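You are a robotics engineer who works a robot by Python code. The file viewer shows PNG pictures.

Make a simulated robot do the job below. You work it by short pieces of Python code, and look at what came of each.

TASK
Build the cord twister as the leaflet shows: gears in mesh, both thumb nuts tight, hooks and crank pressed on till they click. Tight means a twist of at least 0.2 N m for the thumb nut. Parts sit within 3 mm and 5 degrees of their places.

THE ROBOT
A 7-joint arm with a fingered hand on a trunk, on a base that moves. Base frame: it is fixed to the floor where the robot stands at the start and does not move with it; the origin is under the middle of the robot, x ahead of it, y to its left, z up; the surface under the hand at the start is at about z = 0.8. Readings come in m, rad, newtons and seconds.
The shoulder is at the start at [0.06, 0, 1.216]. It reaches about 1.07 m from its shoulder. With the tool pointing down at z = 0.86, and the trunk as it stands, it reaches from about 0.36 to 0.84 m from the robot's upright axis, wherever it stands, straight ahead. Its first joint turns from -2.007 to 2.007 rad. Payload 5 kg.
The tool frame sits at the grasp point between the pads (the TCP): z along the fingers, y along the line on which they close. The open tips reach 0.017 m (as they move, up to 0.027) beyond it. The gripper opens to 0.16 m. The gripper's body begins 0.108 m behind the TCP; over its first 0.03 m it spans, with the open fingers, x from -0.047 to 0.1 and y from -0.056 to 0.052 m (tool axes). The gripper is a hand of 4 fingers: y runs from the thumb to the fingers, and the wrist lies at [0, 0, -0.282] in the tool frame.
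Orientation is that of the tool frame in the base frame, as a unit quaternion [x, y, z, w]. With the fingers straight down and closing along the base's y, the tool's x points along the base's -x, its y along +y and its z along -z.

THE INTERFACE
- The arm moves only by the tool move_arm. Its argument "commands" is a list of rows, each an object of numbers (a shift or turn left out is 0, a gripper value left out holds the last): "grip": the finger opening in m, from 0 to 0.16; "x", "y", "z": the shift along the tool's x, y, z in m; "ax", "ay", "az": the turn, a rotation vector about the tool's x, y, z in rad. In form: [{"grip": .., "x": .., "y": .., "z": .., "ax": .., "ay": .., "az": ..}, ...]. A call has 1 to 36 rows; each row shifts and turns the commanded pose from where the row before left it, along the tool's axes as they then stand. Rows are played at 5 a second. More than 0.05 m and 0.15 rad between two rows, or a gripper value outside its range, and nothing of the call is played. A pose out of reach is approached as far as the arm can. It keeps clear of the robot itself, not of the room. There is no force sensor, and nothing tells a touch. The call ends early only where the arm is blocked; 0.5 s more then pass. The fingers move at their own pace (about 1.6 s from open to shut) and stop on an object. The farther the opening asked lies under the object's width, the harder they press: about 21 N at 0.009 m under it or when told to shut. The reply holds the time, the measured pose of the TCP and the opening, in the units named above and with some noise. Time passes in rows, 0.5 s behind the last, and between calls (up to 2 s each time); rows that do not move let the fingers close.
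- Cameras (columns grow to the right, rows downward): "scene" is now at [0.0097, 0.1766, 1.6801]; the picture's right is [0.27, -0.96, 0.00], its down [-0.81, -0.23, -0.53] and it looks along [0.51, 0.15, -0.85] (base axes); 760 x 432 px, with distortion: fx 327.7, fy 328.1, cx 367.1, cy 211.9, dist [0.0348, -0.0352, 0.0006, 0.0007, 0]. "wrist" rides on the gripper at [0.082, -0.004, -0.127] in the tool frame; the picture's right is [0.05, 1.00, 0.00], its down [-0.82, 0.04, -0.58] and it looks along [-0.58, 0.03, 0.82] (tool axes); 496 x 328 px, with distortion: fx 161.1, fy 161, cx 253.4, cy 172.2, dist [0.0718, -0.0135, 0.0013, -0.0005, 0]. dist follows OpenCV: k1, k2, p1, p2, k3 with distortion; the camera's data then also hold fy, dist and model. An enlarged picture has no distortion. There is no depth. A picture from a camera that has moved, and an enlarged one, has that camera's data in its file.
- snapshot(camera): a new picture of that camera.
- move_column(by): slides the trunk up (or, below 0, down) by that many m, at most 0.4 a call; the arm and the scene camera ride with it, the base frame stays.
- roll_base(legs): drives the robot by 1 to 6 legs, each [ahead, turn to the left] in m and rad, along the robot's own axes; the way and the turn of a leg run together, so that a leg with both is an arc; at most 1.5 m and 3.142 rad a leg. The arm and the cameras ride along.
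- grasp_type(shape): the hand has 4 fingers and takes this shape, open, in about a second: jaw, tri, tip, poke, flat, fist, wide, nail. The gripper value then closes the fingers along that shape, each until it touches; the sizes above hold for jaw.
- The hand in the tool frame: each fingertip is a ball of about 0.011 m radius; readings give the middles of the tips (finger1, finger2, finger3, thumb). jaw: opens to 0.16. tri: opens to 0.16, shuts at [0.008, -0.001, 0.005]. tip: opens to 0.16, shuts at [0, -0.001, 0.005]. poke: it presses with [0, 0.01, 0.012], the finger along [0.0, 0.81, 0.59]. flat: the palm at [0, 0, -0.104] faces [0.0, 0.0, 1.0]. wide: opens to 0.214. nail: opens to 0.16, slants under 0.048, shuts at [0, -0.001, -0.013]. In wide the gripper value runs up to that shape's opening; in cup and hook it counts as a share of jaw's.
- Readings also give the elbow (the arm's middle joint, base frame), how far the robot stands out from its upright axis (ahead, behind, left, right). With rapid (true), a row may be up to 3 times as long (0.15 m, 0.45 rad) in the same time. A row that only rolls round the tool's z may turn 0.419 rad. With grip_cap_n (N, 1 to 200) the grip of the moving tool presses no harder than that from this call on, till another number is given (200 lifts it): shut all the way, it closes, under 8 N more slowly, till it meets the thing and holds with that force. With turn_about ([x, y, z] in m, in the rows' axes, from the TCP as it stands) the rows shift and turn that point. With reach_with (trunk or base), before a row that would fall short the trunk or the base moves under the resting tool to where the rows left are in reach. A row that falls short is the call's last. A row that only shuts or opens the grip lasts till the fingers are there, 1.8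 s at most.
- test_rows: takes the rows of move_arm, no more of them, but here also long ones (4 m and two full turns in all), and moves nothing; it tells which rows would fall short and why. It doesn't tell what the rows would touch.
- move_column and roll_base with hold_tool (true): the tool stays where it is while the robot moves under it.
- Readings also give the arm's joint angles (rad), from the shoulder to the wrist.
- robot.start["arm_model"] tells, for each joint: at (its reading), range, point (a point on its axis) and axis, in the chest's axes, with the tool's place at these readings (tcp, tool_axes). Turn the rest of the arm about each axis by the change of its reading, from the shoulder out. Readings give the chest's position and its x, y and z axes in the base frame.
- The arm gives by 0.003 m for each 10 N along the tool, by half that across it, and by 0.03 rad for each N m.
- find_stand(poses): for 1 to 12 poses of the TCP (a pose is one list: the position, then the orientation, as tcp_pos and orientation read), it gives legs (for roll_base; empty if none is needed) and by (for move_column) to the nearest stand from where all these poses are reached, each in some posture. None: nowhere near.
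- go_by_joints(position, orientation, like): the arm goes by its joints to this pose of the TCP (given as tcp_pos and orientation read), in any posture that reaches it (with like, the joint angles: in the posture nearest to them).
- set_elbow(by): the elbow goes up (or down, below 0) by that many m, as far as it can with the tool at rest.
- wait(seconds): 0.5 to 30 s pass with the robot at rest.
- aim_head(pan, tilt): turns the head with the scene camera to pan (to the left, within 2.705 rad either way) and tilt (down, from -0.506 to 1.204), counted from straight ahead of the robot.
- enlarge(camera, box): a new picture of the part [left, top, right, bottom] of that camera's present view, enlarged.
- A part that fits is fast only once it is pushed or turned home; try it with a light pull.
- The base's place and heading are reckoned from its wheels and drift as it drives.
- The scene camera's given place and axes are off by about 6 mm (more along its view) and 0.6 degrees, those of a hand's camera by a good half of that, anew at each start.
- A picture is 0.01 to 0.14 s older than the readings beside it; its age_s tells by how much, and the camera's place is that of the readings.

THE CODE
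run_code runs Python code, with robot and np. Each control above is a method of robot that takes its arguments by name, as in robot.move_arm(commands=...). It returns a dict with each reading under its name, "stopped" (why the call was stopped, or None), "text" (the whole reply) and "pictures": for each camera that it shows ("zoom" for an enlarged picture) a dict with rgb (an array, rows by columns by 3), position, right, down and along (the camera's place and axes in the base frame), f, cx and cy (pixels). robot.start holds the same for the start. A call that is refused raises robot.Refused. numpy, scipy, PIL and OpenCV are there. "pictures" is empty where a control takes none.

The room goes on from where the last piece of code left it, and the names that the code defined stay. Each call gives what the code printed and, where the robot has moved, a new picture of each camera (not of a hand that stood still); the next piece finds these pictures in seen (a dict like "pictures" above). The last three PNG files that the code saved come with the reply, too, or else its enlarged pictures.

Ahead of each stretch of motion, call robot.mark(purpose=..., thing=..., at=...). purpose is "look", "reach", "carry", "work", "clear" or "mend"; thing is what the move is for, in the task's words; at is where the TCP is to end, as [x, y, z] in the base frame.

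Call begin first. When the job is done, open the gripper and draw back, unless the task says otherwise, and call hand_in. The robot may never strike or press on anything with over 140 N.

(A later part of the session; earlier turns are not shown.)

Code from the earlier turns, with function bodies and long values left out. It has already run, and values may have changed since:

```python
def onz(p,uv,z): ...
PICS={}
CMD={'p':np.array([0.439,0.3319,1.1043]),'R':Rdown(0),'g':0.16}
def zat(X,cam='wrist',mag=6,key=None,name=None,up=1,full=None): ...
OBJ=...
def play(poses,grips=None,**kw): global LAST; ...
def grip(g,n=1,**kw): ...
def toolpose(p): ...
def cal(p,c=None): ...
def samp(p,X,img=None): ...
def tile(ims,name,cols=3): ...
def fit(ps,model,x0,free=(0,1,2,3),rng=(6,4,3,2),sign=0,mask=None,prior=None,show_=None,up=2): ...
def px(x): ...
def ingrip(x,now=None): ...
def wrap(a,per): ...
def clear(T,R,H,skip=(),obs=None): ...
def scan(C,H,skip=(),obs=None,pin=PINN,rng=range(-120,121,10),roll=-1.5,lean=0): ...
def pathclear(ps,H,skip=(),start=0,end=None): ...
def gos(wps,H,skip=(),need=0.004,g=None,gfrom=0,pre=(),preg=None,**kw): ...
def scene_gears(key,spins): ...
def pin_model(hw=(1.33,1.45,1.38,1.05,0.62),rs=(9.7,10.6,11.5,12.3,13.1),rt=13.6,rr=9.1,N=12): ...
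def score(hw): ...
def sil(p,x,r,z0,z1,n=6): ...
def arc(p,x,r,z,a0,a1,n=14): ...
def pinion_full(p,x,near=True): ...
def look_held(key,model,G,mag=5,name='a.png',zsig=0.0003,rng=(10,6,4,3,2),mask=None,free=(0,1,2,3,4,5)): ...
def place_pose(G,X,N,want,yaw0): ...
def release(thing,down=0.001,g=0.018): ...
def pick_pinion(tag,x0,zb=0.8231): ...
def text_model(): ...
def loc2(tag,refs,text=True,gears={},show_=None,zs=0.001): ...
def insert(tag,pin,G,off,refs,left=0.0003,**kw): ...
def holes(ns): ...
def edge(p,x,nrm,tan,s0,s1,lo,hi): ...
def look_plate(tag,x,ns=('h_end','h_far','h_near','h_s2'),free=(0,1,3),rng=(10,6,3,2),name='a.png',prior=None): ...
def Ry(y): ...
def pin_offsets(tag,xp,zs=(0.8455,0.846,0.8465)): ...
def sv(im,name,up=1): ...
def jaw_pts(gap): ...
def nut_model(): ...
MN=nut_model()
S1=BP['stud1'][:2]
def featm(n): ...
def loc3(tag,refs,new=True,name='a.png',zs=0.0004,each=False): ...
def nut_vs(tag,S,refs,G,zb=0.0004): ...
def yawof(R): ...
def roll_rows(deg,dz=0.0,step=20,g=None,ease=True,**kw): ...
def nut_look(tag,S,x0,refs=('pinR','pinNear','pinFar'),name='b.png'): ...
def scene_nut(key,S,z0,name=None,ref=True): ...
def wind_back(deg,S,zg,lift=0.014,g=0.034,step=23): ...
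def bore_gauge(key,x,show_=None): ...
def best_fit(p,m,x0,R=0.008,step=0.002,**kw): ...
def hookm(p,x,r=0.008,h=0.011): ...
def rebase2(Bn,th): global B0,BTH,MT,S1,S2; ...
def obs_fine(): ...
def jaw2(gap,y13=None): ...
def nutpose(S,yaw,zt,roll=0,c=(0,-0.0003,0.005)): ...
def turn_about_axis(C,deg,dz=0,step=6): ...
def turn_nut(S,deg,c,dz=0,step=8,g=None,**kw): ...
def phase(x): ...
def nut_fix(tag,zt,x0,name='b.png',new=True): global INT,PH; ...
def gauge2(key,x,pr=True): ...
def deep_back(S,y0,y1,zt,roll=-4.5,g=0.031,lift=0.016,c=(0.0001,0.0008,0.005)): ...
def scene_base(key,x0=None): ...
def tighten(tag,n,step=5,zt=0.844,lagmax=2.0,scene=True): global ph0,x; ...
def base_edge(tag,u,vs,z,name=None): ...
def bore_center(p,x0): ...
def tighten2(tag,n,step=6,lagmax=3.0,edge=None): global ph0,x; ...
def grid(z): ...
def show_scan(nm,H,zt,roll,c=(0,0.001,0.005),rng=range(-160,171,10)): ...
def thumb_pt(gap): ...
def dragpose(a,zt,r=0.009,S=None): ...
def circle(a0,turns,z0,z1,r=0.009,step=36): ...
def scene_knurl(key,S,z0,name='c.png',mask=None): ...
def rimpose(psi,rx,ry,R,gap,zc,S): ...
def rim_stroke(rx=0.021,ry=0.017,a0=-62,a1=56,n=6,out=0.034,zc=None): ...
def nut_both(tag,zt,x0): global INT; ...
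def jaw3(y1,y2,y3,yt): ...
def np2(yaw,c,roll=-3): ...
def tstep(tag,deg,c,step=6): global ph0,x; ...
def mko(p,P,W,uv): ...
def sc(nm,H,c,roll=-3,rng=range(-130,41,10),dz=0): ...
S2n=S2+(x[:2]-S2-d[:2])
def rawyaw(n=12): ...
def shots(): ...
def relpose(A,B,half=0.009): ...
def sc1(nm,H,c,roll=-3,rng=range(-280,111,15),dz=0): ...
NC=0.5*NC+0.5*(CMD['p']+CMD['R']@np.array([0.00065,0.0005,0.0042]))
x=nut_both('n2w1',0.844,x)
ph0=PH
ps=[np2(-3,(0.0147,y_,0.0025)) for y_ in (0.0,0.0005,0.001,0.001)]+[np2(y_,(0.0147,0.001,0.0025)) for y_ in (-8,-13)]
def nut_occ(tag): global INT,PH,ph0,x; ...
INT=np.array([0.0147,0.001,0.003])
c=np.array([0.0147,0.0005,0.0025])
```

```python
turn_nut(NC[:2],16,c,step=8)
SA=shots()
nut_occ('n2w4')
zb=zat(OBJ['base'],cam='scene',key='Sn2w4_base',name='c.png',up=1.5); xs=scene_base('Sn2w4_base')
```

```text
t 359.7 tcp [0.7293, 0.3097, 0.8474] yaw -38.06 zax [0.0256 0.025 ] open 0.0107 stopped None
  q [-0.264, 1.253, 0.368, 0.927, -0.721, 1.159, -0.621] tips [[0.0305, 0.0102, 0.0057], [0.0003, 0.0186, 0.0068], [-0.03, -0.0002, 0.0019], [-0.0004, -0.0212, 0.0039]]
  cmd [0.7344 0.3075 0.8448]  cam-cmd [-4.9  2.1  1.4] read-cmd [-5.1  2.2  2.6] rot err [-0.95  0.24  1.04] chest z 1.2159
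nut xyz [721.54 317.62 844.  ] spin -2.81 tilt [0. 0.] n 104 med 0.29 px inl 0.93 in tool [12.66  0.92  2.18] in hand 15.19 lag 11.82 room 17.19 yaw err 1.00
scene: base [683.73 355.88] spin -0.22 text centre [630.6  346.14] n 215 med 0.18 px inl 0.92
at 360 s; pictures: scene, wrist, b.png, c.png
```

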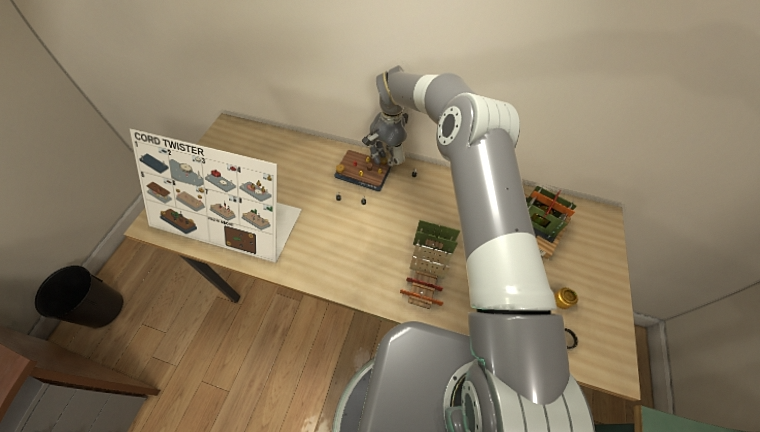

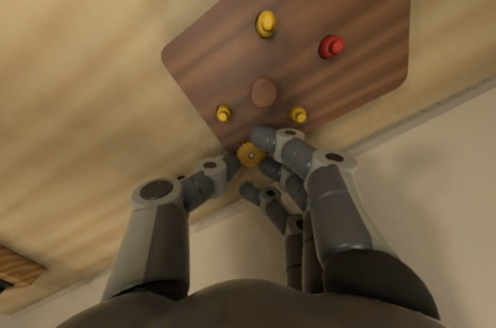

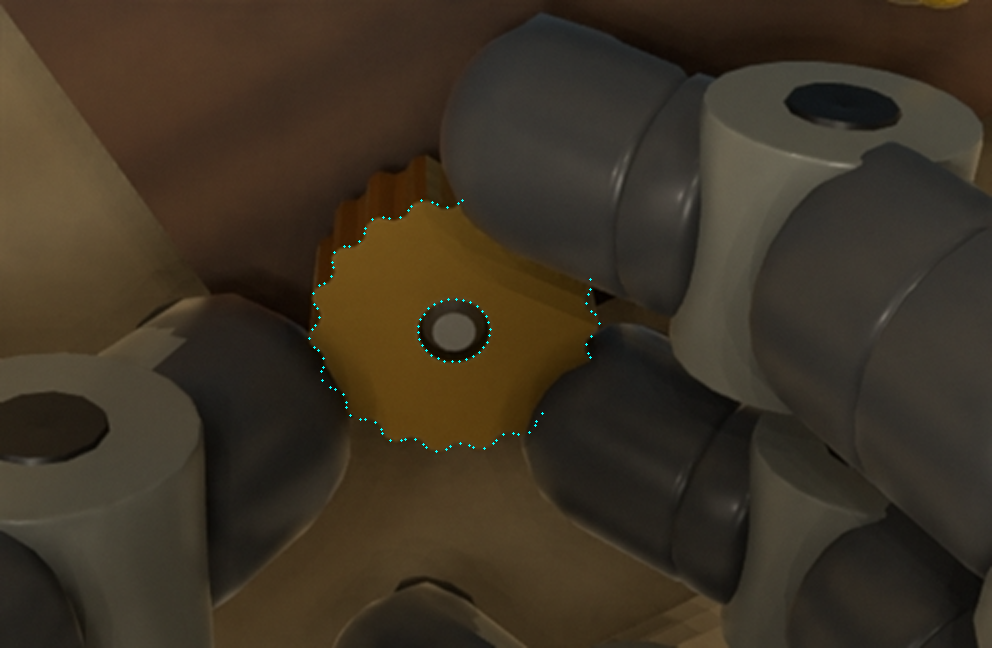

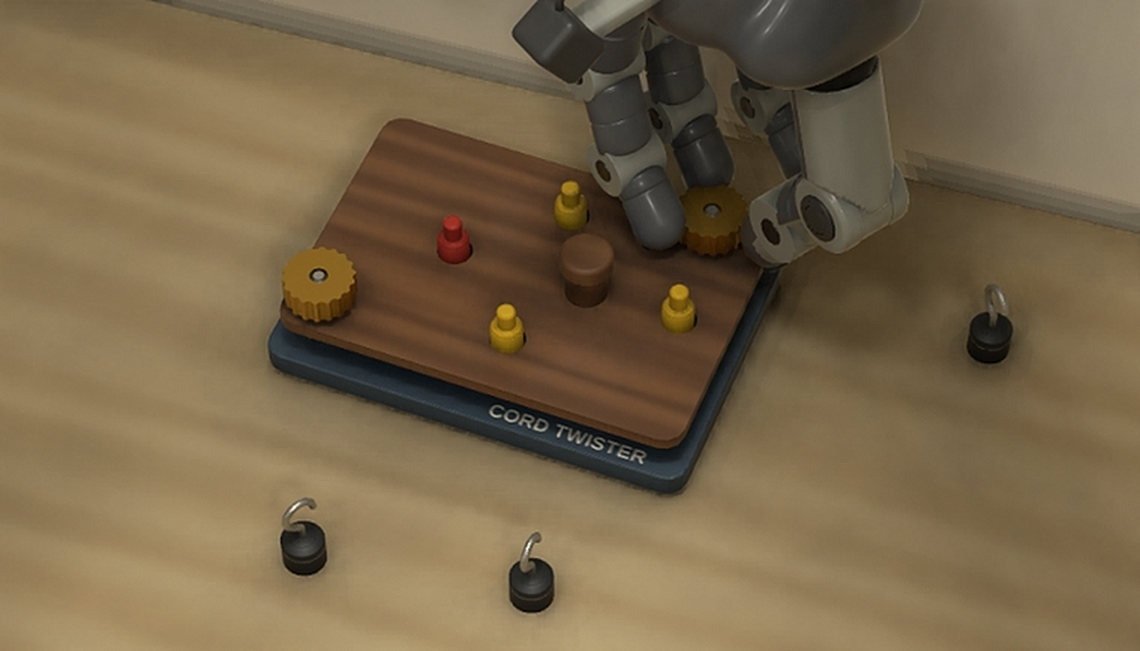

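```python
yw=yawof(CMD['R'])
ps=[np2(yw-2,(0.0143,0.0005,0.004)),np2(yw-7,(0.0140,0.0005,0.0048)),np2(yw-14,(0.0140,0.0005,0.0048))]
play(ps)
nut_occ('n2w5')
```

```text
t 360.7 tcp [0.7266, 0.3073, 0.8491] yaw -52.98 zax [0.0348 0.0251] open 0.0075 stopped None
  q [-0.276, 1.223, 0.325, 0.974, -0.667, 1.115, -0.354] tips [[0.0296, 0.0047, 0.0052], [-0.0002, 0.0173, 0.0058], [-0.0301, -0.0018, 0.0019], [0.0, -0.014, 0.0019]]
  cmd [0.7312 0.3056 0.8471]  cam-cmd [-4.5  0.7  0.4] read-cmd [-4.6  1.7  2. ] rot err [-0.39  0.45  0.06] chest z 1.2164
nut xyz [722.79 317.69 844.  ] spin -5.15 tilt [0. 0.] n 71 med 0.09 px inl 0.90 in tool [12.12  2.43  4.06] in hand 7.80 lag 12.61 room 14.85 yaw err 0.04
at 361 s; pictures: scene, wrist, b.png
```

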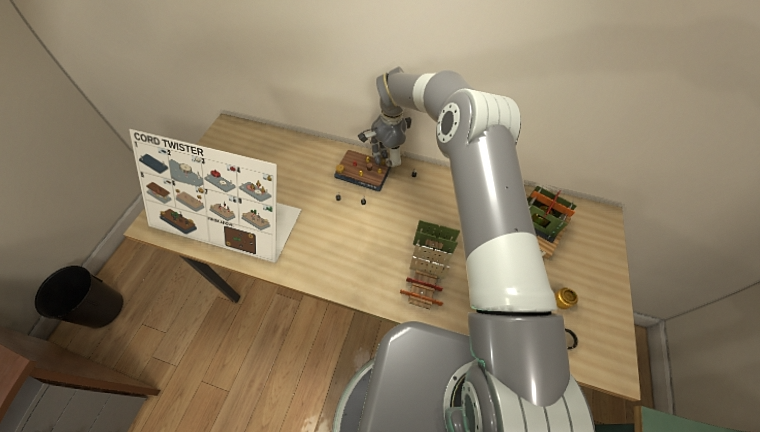

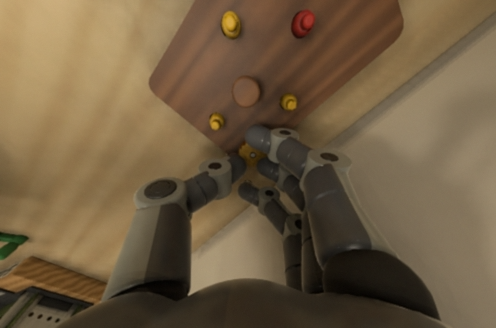

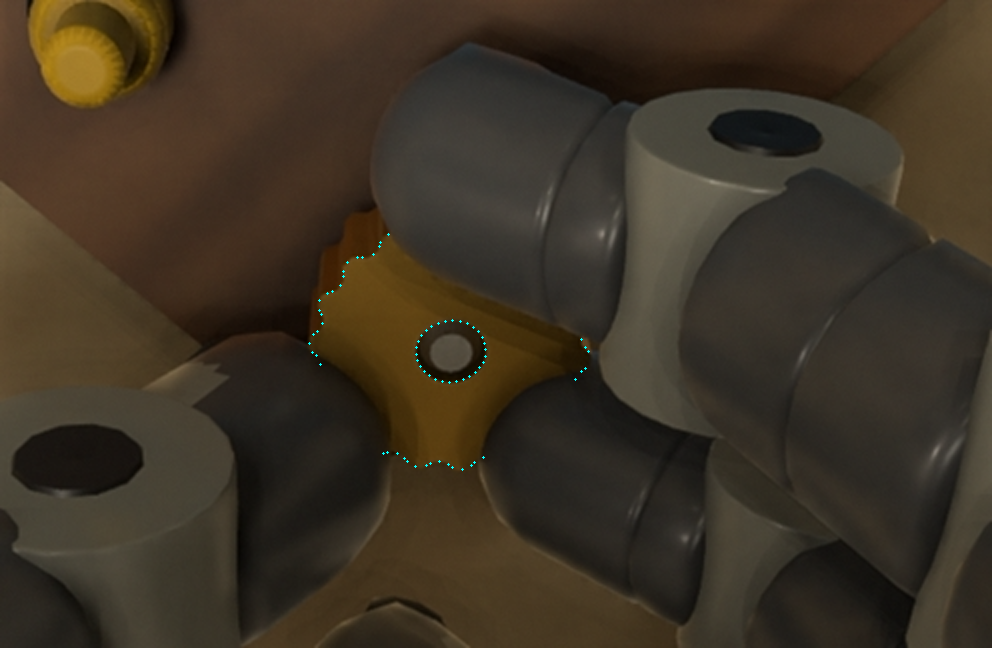

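```python
yw=yawof(CMD['R'])
play([np2(yw-24,(0.0132,0.0008,0.0044))],rapid=True)
SA=shots()
nut_occ('n2w6')
zb=zat(OBJ['base'],cam='scene',key='Sn2w6_base',name='c.png',up=1.5); xs=scene_base('Sn2w6_base')
```

```text
t 361.4 tcp [0.7209, 0.3051, 0.8472] yaw -76.99 zax [0.0434 0.0064] open 0.007 stopped None
  q [-0.401, 1.189, 0.073, 1.007, -0.384, 1.063, -0.026] tips [[0.0305, 0.0046, 0.0052], [-0.0002, 0.0181, 0.0071], [-0.03, -0.0012, 0.0016], [0.0006, -0.0141, 0.0003]]
  cmd [0.7253 0.3042 0.8467]  cam-cmd [-4.8  2.2  1.4] read-cmd [-4.4  0.9  0.5] rot err [-0.14  0.43 -0.13] chest z 1.2174
nut xyz [722.52 317.88 844.  ] spin -2.15 tilt [0. 0.] n 63 med 0.12 px inl 0.90 in tool [12.19  3.09  3.51] in hand 14.92 lag 7.12 room 17.85 yaw err -0.07
scene: base [683.57 356.03] spin 0.01 text centre [630.48 346.08] n 216 med 0.17 px inl 0.88
at 361 s; pictures: scene, wrist, b.png, c.png
```

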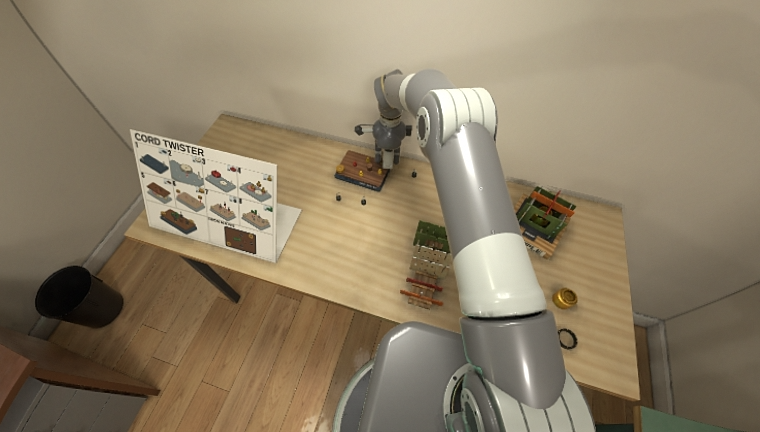

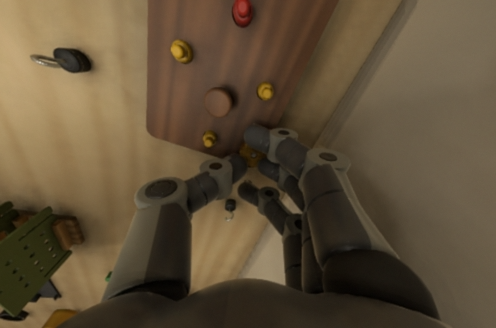

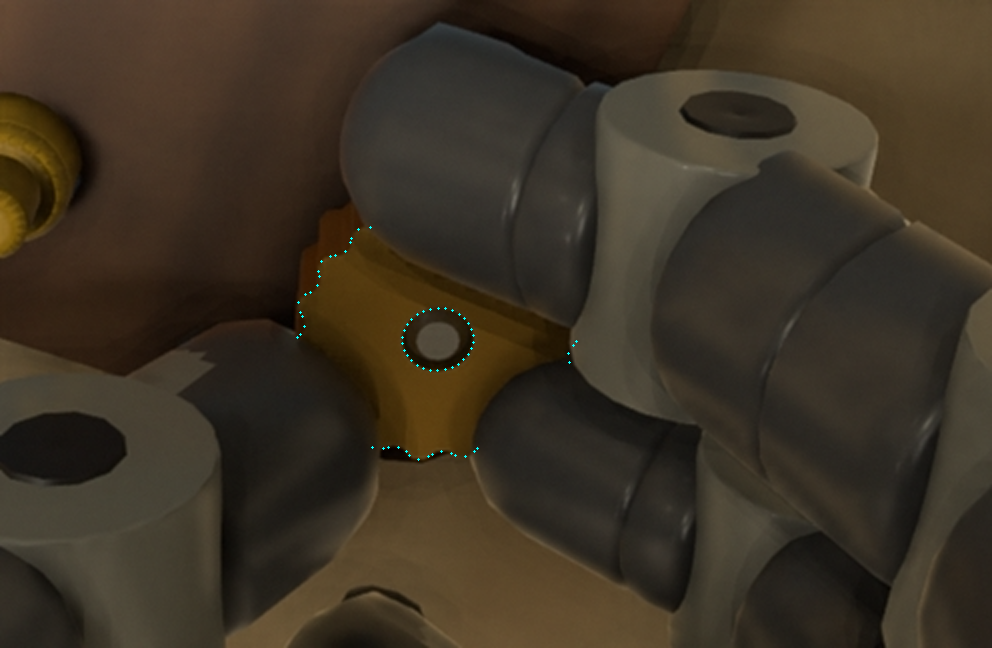

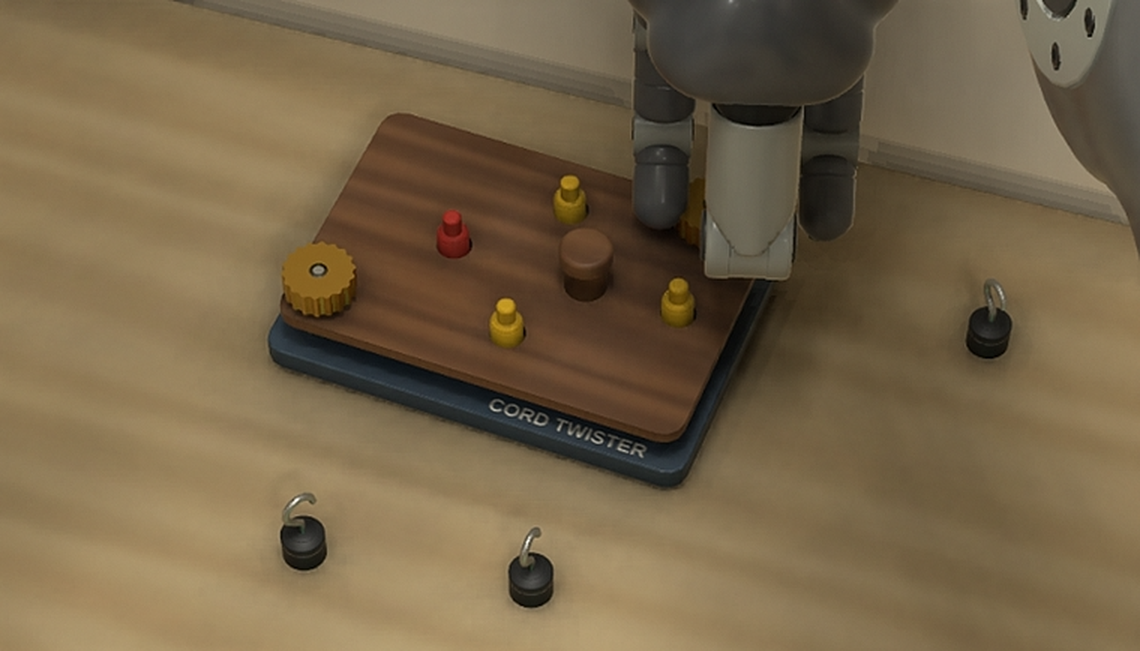

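```python
robot.mark(purpose='clear',thing='thumb nut',at=[float(v) for v in CMD['p']])
grip(0.025,1)
SD=shots(); relpose(SA,SD)
x=nut_both('n2w7',0.844,x); h=gauge2('Wn2w7_nut',x)
for j in range(3):
    zat(x[:3],key='tmp',mag=6); gauge2('tmp',x)
```

```text
t 362.9 tcp [0.7232, 0.3046, 0.8501] yaw -77.25 zax [0.0471 0.011 ] open 0.0271 stopped None
  q [-0.4, 1.183, 0.073, 1.009, -0.384, 1.059, -0.023] tips [[0.0303, 0.0239, 0.0059], [0.0002, 0.0227, 0.0061], [-0.0303, 0.0232, 0.0054], [0.0001, -0.0257, 0.0044]]
  cmd [0.7253 0.3042 0.8467]  cam-cmd [-1.6 -0.   2.7] read-cmd [-2.1  0.4  3.4] rot err [-0.08  0.22 -0.29] chest z 1.2178
[('near', 0.99), ('far', 0.99), ('knob', 0.99), ('h2', 0.98), ('h3', 1.0), ('crank', 0.42)] rms px 0.23 turn deg [ 0.033 -0.282 -0.148] shift [ 2.27 -1.39  1.77]
nut xyz [722.11 318.48 844.  ] spin -1.51 tilt [0. 0.] n 137 med 0.23 px inl 0.96 in tool [14.24  1.01  4.92] phase in hand 15.75 in room 18.49 yaw err -0.27
   by scale in tool [14.14  1.    5.1 ]
  Wn2w7_nut: nut top above stud -0.17 mm (r 2.01 err 0.016 lateral -0.00)
  tmp: nut top above stud -0.14 mm (r 2.00 err 0.013 lateral 0.01)
  tmp: nut top above stud -0.13 mm (r 2.00 err 0.013 lateral 0.01)
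  tmp: nut top above stud -0.13 mm (r 2.00 err 0.014 lateral 0.01)
at 363 s; pictures: scene, wrist, b.png
```

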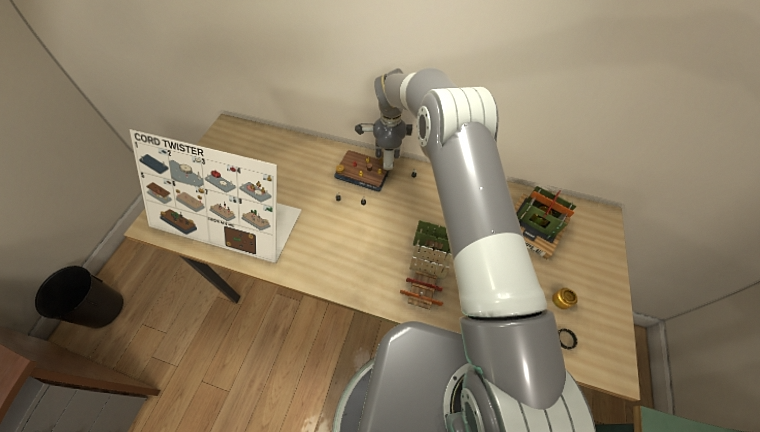

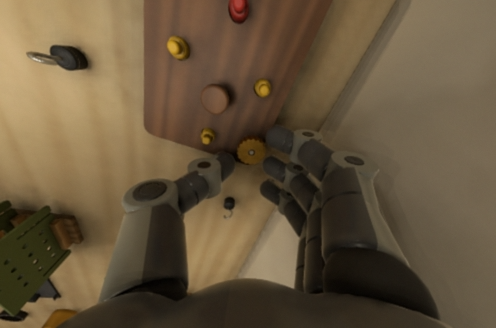

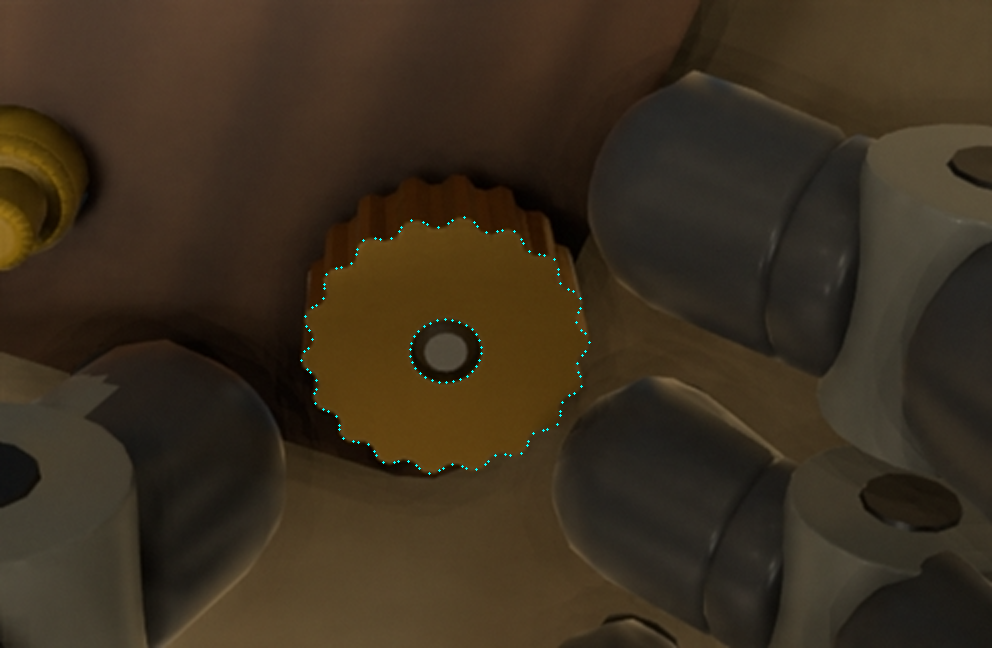

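```python
ys=[-74,-67,-59,-51,-43,-35,-27,-21,-19]; xs_=[12,10.5,9.5,9.5,10.5,12,13.3,14,14]; zs_=[6,7,7,7,7,7,7,6,5]
ps=[np2(y_,(x_/1000,0.0,z_/1000)) for y_,x_,z_ in zip(ys,xs_,zs_)]
robot.mark(purpose='reach',thing='thumb nut',at=[float(v) for v in ps[-1][0]])
play(ps+[np2(-19,(0.014,0.0,0.0045))]*3,[0.025]*9+[0.0]*3,grip_cap_n=8)
INT=np.array([0.014,0.0,0.0045]); nut_occ('n2x0')
```

```text
t 366.4 tcp [0.7346, 0.3127, 0.8492] yaw -19.12 zax [0.0116 0.0447] open 0.0107 stopped None
  q [-0.305, 1.26, 0.269, 0.88, -0.578, 1.171, -1.031] tips [[0.0301, 0.0152, 0.0055], [-0.0002, 0.0181, 0.007], [-0.0296, 0.0089, 0.0063], [0.0, -0.0185, 0.0039]]
  cmd [0.7365 0.3125 0.8469]  cam-cmd [-2.8  0.3  2. ] read-cmd [-1.9  0.2  2.3] rot err [-0.06  0.22 -0.21] chest z 1.2178
nut xyz [721.59 317.31 844.  ] spin -1.40 tilt [0. 0.] n 117 med 0.31 px inl 0.91 in tool [14.03 -0.2   4.41] in hand 17.77 lag 2.85 room 18.60 yaw err -0.17
at 366 s; pictures: scene, wrist, b.png
```

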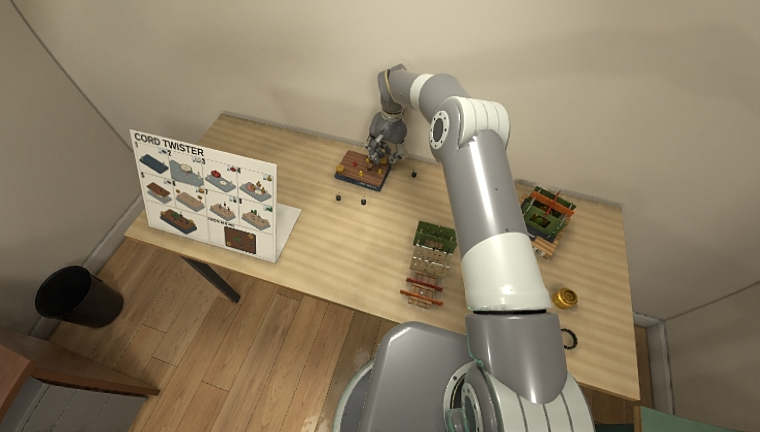

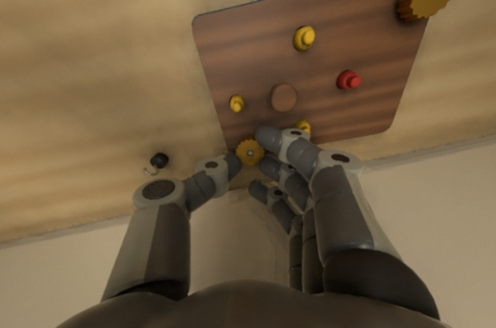

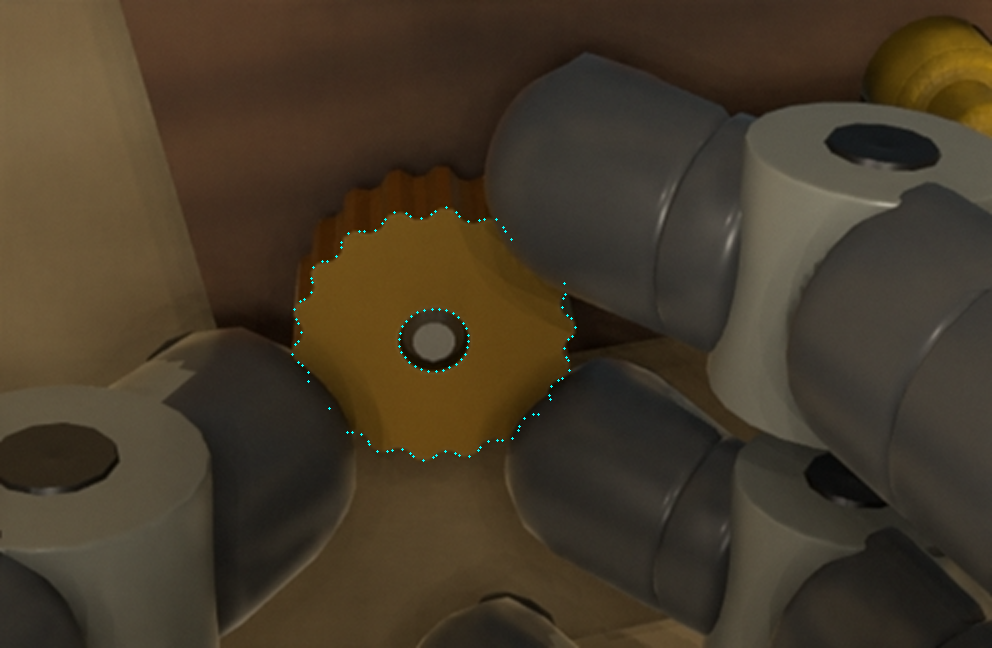

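```python
robot.mark(purpose='work',thing='thumb nut',at=[float(v) for v in np2(-73,(0.0138,0.001,0.0042))[0]])
cc=(0.0138,0.001,0.0042)
play([np2(-19,(0.014,0.0005,0.0043))]+[np2(-19,cc)]*3+[np2(-37,cc)],None,grip_cap_n=200,rapid=True)
INT=np.array([0.013,0.002,0.004]); nut_occ('n2x1')
```

```text
t 367.9 tcp [0.7321, 0.3094, 0.8535] yaw -37.08 zax [0.0348 0.041 ] open 0.0074 stopped None
  q [-0.325, 1.222, 0.213, 0.937, -0.517, 1.117, -0.716] tips [[0.0303, 0.012, 0.0048], [0.0, 0.0136, 0.0053], [-0.0297, 0.0006, 0.0021], [0.0, -0.0092, 0.0011]]
  cmd [0.7336 0.308  0.8465]  cam-cmd [-0.2  1.2  7.1] read-cmd [-1.5  1.4  7. ] rot err [-0.1  -0.13  0.17] chest z 1.2181
nut xyz [726.07 315.64 844.  ] spin -1.14 tilt [0. 0.] n 39 med 0.54 px inl 0.62 in tool [9.64 0.81 7.47] in hand 15.80 lag -1.98 room 18.86 yaw err 0.06
at 368 s; pictures: scene, wrist, b.png
```

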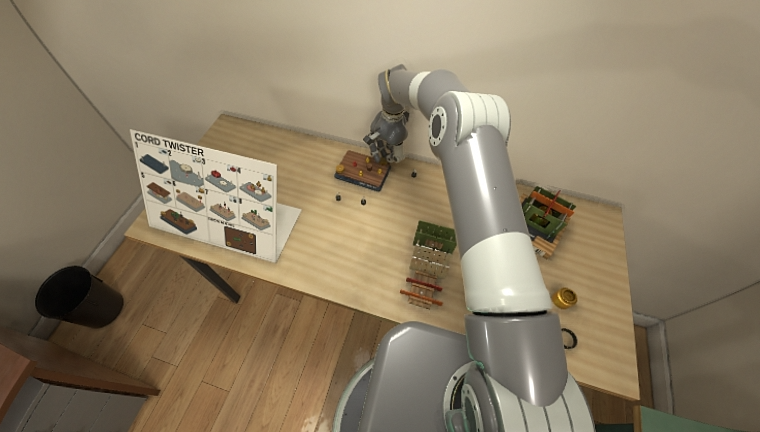

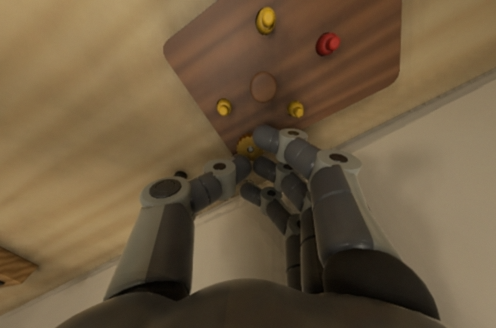

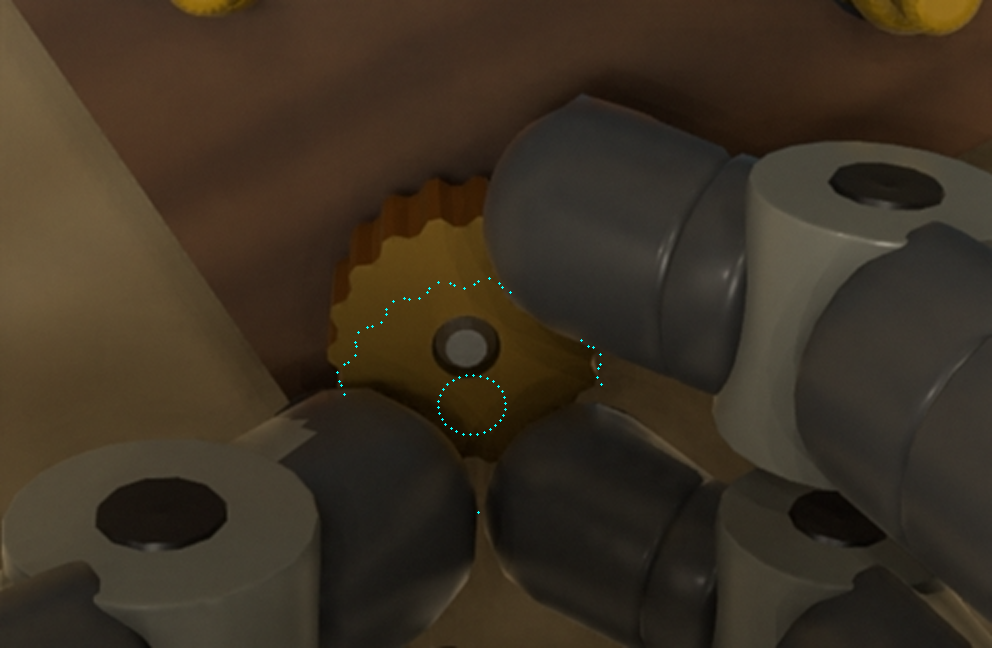

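```python
z=PICS['Wn2x1_nut']; p=cal(z); t,R=toolpose(z); X=onz(p,(232.5,173.5),0.844); INT=R.T@(X-t); print(INT); ph0=17.77
nut_occ('n2x2')
zb=zat(OBJ['base'],cam='scene',key='Sn2x2_base',name='c.png',up=1.5); xs=scene_base('Sn2x2_base')
```

```text
[ 0.0159 -0.0001  0.0074]
nut xyz [720.55 318.74 844.  ] spin -2.72 tilt [0. 0.] n 82 med 0.35 px inl 0.62 in tool [15.92 -0.03  7.41] in hand 14.22 lag -3.55 room 17.28 yaw err 0.06
scene: base [684.16 356.79] spin 0.07 text centre [631.08 346.79] n 218 med 0.19 px inl 0.86
at 368 s; pictures: b.png, c.png
```

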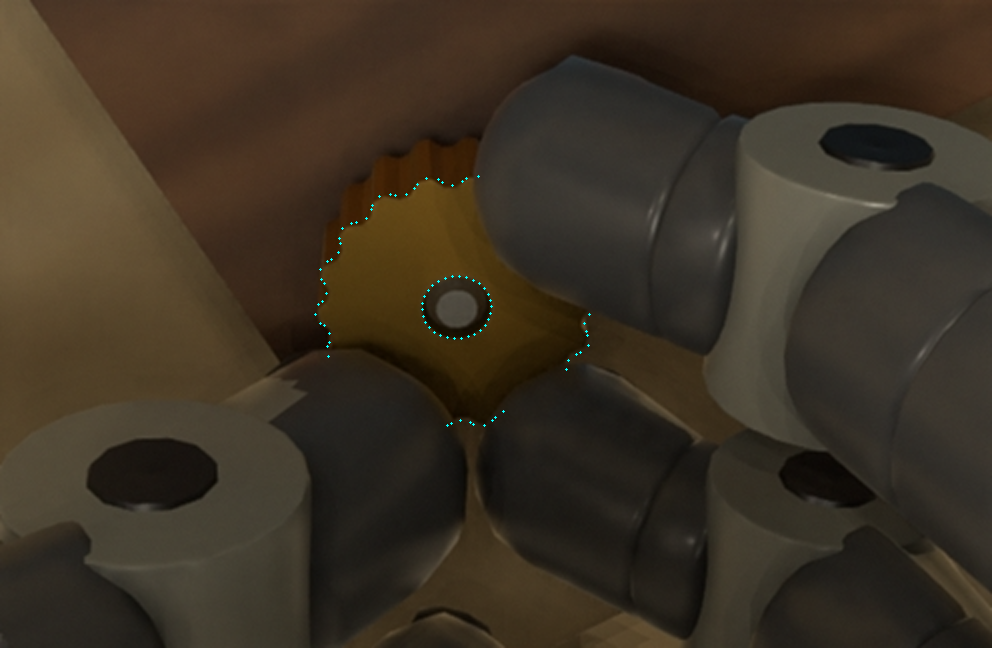

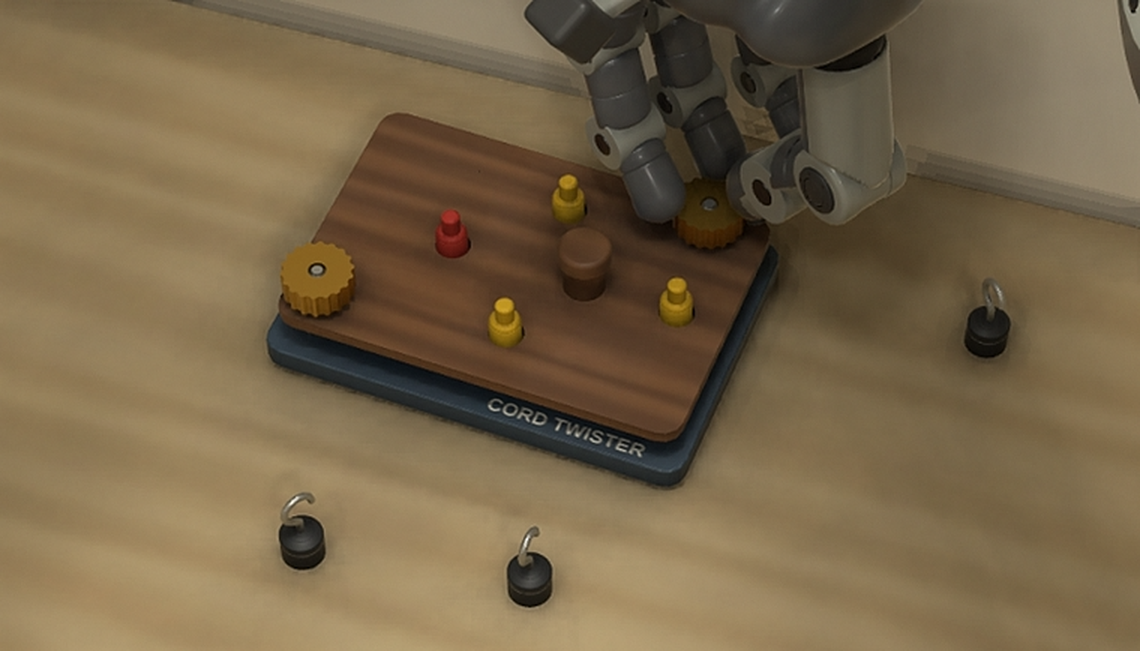

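```python
def gauge3(z,X0):
    p=cal(z); X=np.array(X0,float)
    th=np.radians(np.arange(0,360,6)); rr=np.arange(0.0005,0.0052,0.00002)
    def edge(C,chan,r0,ri,ro):
        P=np.stack([C[0]+np.outer(np.cos(th),rr),C[1]+np.outer(np.sin(th),rr),C[2]+np.zeros((len(th),len(rr)))],-1)
        I=samp(p,P).astype(float); I=(I/255)**2.2 if GAM else I
        I=chan(I); a=I[:,(rr>ri[0])&(rr<ri[1])].mean(1); b=I[:,(rr>ro[0])&(rr<ro[1])].mean(1)
        m=(rr>=ri[1])&(rr<=ro[0]); f=(I[:,m]-b[:,None])/(a-b)[:,None]
        r=ri[1]+f.mean(1)*(ro[0]-ri[1]); w=np.abs(a-b)/np.abs(a-b).max()
        A=np.stack([np.ones_like(th),np.cos(th),np.sin(th)],1); s=np.linalg.lstsq(A*w[:,None],r*w,rcond=None)[0]
        return C+np.r_[s[1:],0],s[0],np.std((A@s-r)*w)
    B=X.copy()
    for k in range(4): B,rb,eb=edge(B,lambda I:I[...,0]-I[...,2],0.0033,(0.0020,0.0025),(0.0041,0.0047))
    S=B.copy()
    for k in range(4): S,rs,es=edge(S,lambda I:I[...,2],0.002,(0.0008,0.0015),(0.0025,0.00275))
    v=B-np.array(p['position']); tn=np.hypot(*v[:2])/-v[2]; e=v[:2]/np.hypot(*v[:2]); dd=(S-B)[:2]
    return -(dd@e)/tn*1000,np.cross(e,dd)*1000,rb*1000,rs*1000,eb*1000,es*1000
for k in ['Wcl_nut','Wcm_nut','Wco_nut','Wcp_nut','Wcy_nut','Wdx_nut','Wdy0_nut','Wdy1_nut','Wdz_nut','Wea_nut','Web_nut','Wn2r0_nut','Wn2r3_nut','Wn2r4_nut','Wn2u5_nut','Wn2v0_nut','Wn2v5_nut','Wn2w0_nut','Wn2w1_nut','Wn2w2_nut','Wn2w3_nut','Wn2w4_nut','Wn2w5_nut','Wn2w6_nut','Wn2w7_nut','Wn2x0_nut','Wn2x2_nut']:
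    z=PICS[k]; t,R=toolpose(z); S=S1 if t[1]>0.39 else S2n
    try:
        xb=bore_center(cal(z),np.r_[S,0.844]); o=[]
        for GAM in (0,1): o.append(gauge3(z,xb[:3]))
        print(k,'yaw %.0f'%yawof(R),np.round(o[0],3),np.round(o[1][:2],3))
    except Exception as e: print(k,e)
```

```text
Wcl_nut yaw -68 [0.288 0.001 3.333 2.07  0.024 0.022] [ 0.303 -0.001]
Wcm_nut yaw -68 [0.31  0.007 3.334 2.077 0.028 0.021] [0.316 0.008]
Wco_nut yaw -68 [-0.039  0.008  3.344  2.075  0.032  0.016] [0.013 0.01 ]
Wcp_nut yaw -68 [-0.075  0.014  3.337  2.068  0.032  0.024] [-0.006  0.022]
Wcy_nut yaw 179 [-0.206 -0.017  3.278  2.084  0.018  0.016] [-0.164 -0.014]
Wdx_nut yaw 1 [-0.021 -0.008  3.311  2.044  0.028  0.02 ] [0.075 0.002]
Wdy0_nut yaw 1 [-0.213 -0.007  3.321  2.046  0.023  0.02 ] [-0.079  0.005]
Wdy1_nut yaw 1 [-0.233 -0.013  3.311  2.042  0.024  0.02 ] [-0.086 -0.   ]
Wdz_nut yaw -42 [-0.149  0.01   3.317  2.059  0.034  0.021] [-0.073  0.002]
Wea_nut yaw -16 [-0.176 -0.004  3.318  2.053  0.031  0.019] [-0.056  0.004]
Web_nut yaw -16 [-0.229 -0.01   3.328  2.043  0.035  0.021] [-0.101  0.   ]
Wn2r0_nut yaw -49 [-0.168  0.011  3.321  2.05   0.028  0.019] [-0.08   0.019]
Wn2r3_nut yaw -48 [-0.155  0.009  3.309  2.049  0.032  0.014] [-0.085  0.006]
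Wn2r4_nut yaw -48 [-0.175  0.011  3.309  2.055  0.029  0.018] [-0.101  0.01 ]
Wn2u5_nut yaw -71 [-0.187  0.008  3.325  2.066  0.033  0.018] [-0.117  0.015]
Wn2v0_nut yaw -51 [-0.216  0.007  3.313  2.054  0.03   0.017] [-0.122  0.01 ]
Wn2v5_nut yaw -71 [-0.204  0.002  3.326  2.061  0.035  0.02 ] [-0.138  0.004]
Wn2w0_nut yaw -3 [-0.222  0.011  3.321  2.043  0.019  0.019] [-0.069  0.013]
Wn2w1_nut yaw -3 [-0.304 -0.011  3.316  2.043  0.026  0.019] [-0.14 -0.  ]
Wn2w2_nut yaw -13 [-0.272  0.027  3.313  2.049  0.032  0.02 ] [-0.109  0.022]
Wn2w3_nut yaw -22 [-0.301 -0.007  3.317  2.044  0.027  0.021] [-0.124  0.009]
Wn2w4_nut yaw -38 [-0.267 -0.004  3.325  2.04   0.027  0.028] [-0.116 -0.007]
Wn2w5_nut yaw -53 [-0.324  0.009  3.354  2.062  0.033  0.024] [-0.161  0.025]
Wn2w6_nut yaw -77 [-0.281  0.003  3.338  2.053  0.051  0.018] [-0.168  0.002]
Wn2w7_nut yaw -77 [-0.167  0.006  3.337  2.049  0.041  0.021] [-0.097 -0.001]
Wn2x0_nut yaw -19 [-0.369 -0.017  3.321  2.04   0.024  0.023] [-0.187 -0.005]
Wn2x2_nut yaw -37 [-0.351  0.033  3.265  2.021  0.04   0.022] [-0.078  0.036]
at 368 s; pictures: none, as the robot has not moved
```

```python
rg=range(-110,-59,5)
sc('x=12 wedged',jaw3(0.004,0.018,-0.002,-0.014),(0.012,0.003,0.0033),rng=rg)
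sc('x=14 wedged',jaw3(0.010,0.018,-0.002,-0.014),(0.014,0.002,0.0033),rng=rg)
sc('x=14 open22',jaw3(0.022,0.022,0.022,-0.0245),(0.014,0.0,0.0045),rng=rg)
sc('x=14 open22 overshoot',jaw3(0.026,0.026,0.026,-0.029),(0.014,0.0,0.0045),rng=rg)
```

```text
x=12 wedged -110:-1(pinEnd_top) -105:-1(pinEnd_top) -100:1(pinEnd_top) -95:3(pinEnd_top) -90:5 -85:7 -80:9 -75:12 -70:12 -65:10 -60:9
x=14 wedged -110:-1(pinEnd_top) -105:1(pinEnd_top) -100:2(pinEnd_top) -95:4 -90:6 -85:9 -80:11 -75:13 -70:11 -65:9 -60:7
x=14 open22 -110:-6(pinEnd_top) -105:-5(pinEnd_top) -100:-3(pinEnd_top) -95:-0(pinEnd_top) -90:2(pinEnd_top) -85:5 -80:4 -75:2(wall) -70:-0(wall) -65:-2(wall) -60:-3(wall)
x=14 open22 overshoot -110:-9(pinEnd_top) -105:-8(pinEnd_top) -100:-5(pinEnd_top) -95:-2(pinEnd_top) -90:1(pinEnd_top) -85:4 -80:3(wall) -75:0(wall) -70:-2(wall) -65:-3(wall) -60:-4(wall)
at 368 s; pictures: none, as the robot has not moved
```

```python
ps=[np2(-39,(0.0135,0.001,0.002)),np2(-42,(0.013,0.001,0.0)),np2(-46,(0.013,0.001,-0.001))]
robot.mark(purpose='mend',thing='thumb nut',at=[float(v) for v in ps[-1][0]])
play(ps)
INT=np.array([0.014,0.001,0.0045]); nut_occ('n2x3')
```

```text
t 368.9 tcp [0.7328, 0.3068, 0.8539] yaw -45.70 zax [0.0368 0.0409] open 0.0059 stopped None
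  q [-0.337, 1.216, 0.183, 0.946, -0.485, 1.107, -0.569] tips [[0.0299, 0.0108, 0.0063], [0.0, 0.0136, 0.0053], [-0.0301, -0.0001, 0.0017], [0.0, -0.0092, 0.0011]]
  cmd [0.7317 0.3073 0.8413]  cam-cmd [ 0.1  0.1 13. ] read-cmd [ 1.1 -0.5 12.6] rot err [ 0.17 -0.06  0.32] chest z 1.2164
nut xyz [720.53 319.02 844.  ] spin 9.31 tilt [0. 0.] n 76 med 0.59 px inl 0.61 in tool [16.59 -0.34  6.27] in hand 14.99 lag 0.77 room 9.31 yaw err 0.32
at 369 s; pictures: scene, wrist, b.png
```

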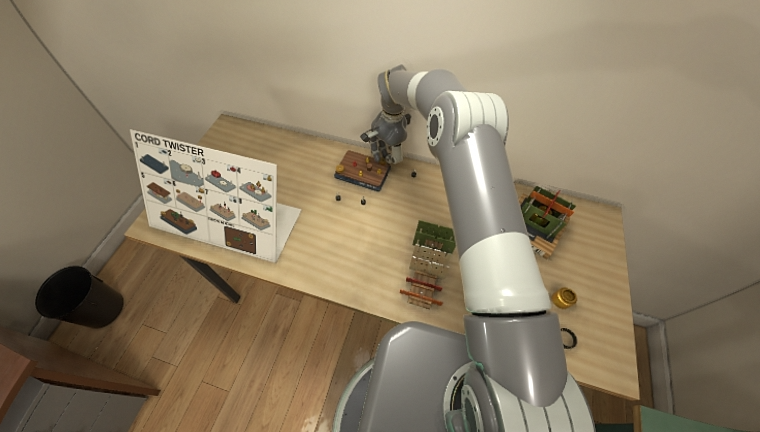

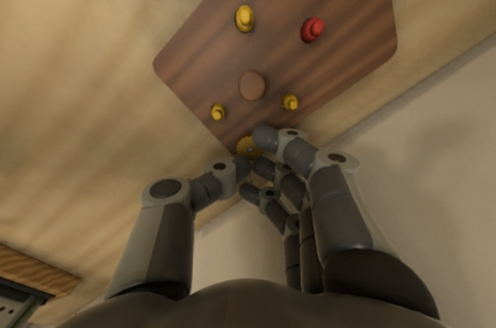

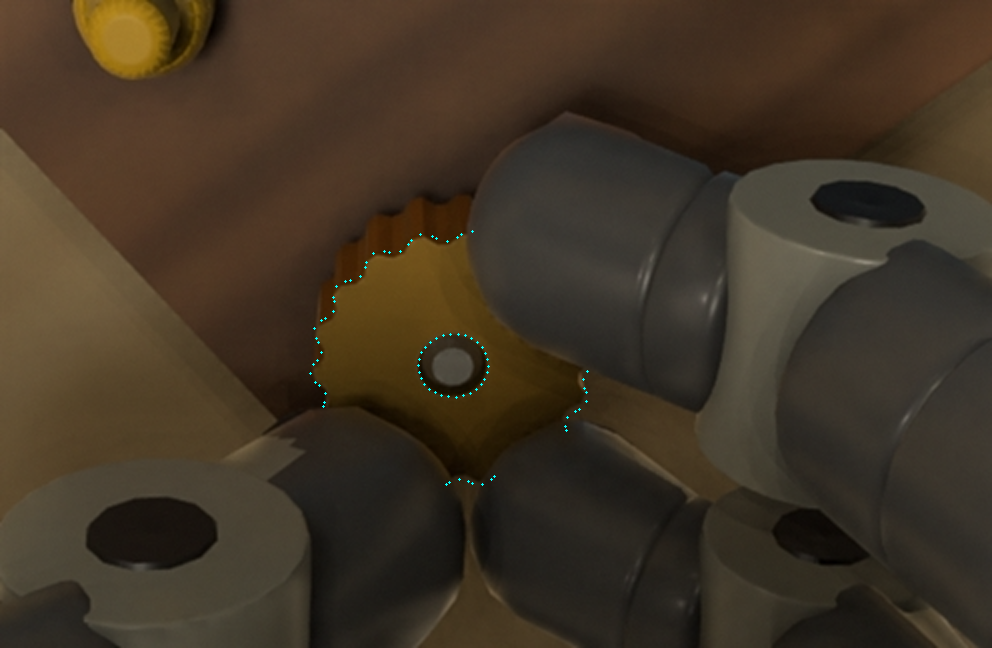

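```python
cc=(0.0135,0.0003,-0.001)
robot.mark(purpose='work',thing='thumb nut',at=[float(v) for v in np2(-72,cc)[0]])
play([np2(-52.5,cc),np2(-59,cc)])
nut_occ('n2x4')
zb=zat(OBJ['base'],cam='scene',key='Sn2x4_base',name='c.png',up=1.5); xs=scene_base('Sn2x4_base')
```

```text
t 369.6 tcp [0.7277, 0.3059, 0.8545] yaw -58.32 zax [0.0408 0.0322] open 0.0059 stopped None
  q [-0.36, 1.201, 0.138, 0.97, -0.44, 1.087, -0.354] tips [[0.0299, 0.0108, 0.0063], [0.0, 0.0136, 0.0053], [-0.0301, -0.0001, 0.0017], [0.0, -0.0092, 0.0011]]
  cmd [0.7301 0.3056 0.8414]  cam-cmd [-1.7 -1.1 12.8] read-cmd [-2.4  0.3 13.1] rot err [0.28 0.18 0.61] chest z 1.2163
nut xyz [719.85 319.25 844.  ] spin 0.35 tilt [0. 0.] n 65 med 0.35 px inl 0.74 in tool [16.47 -0.52  6.5 ] in hand 18.71 lag 3.72 room 0.35 yaw err 0.64
scene: base [683.18 356.5 ] spin 0.08 text centre [630.1  346.48] n 214 med 0.17 px inl 0.87
at 370 s; pictures: scene, wrist, b.png, c.png
```

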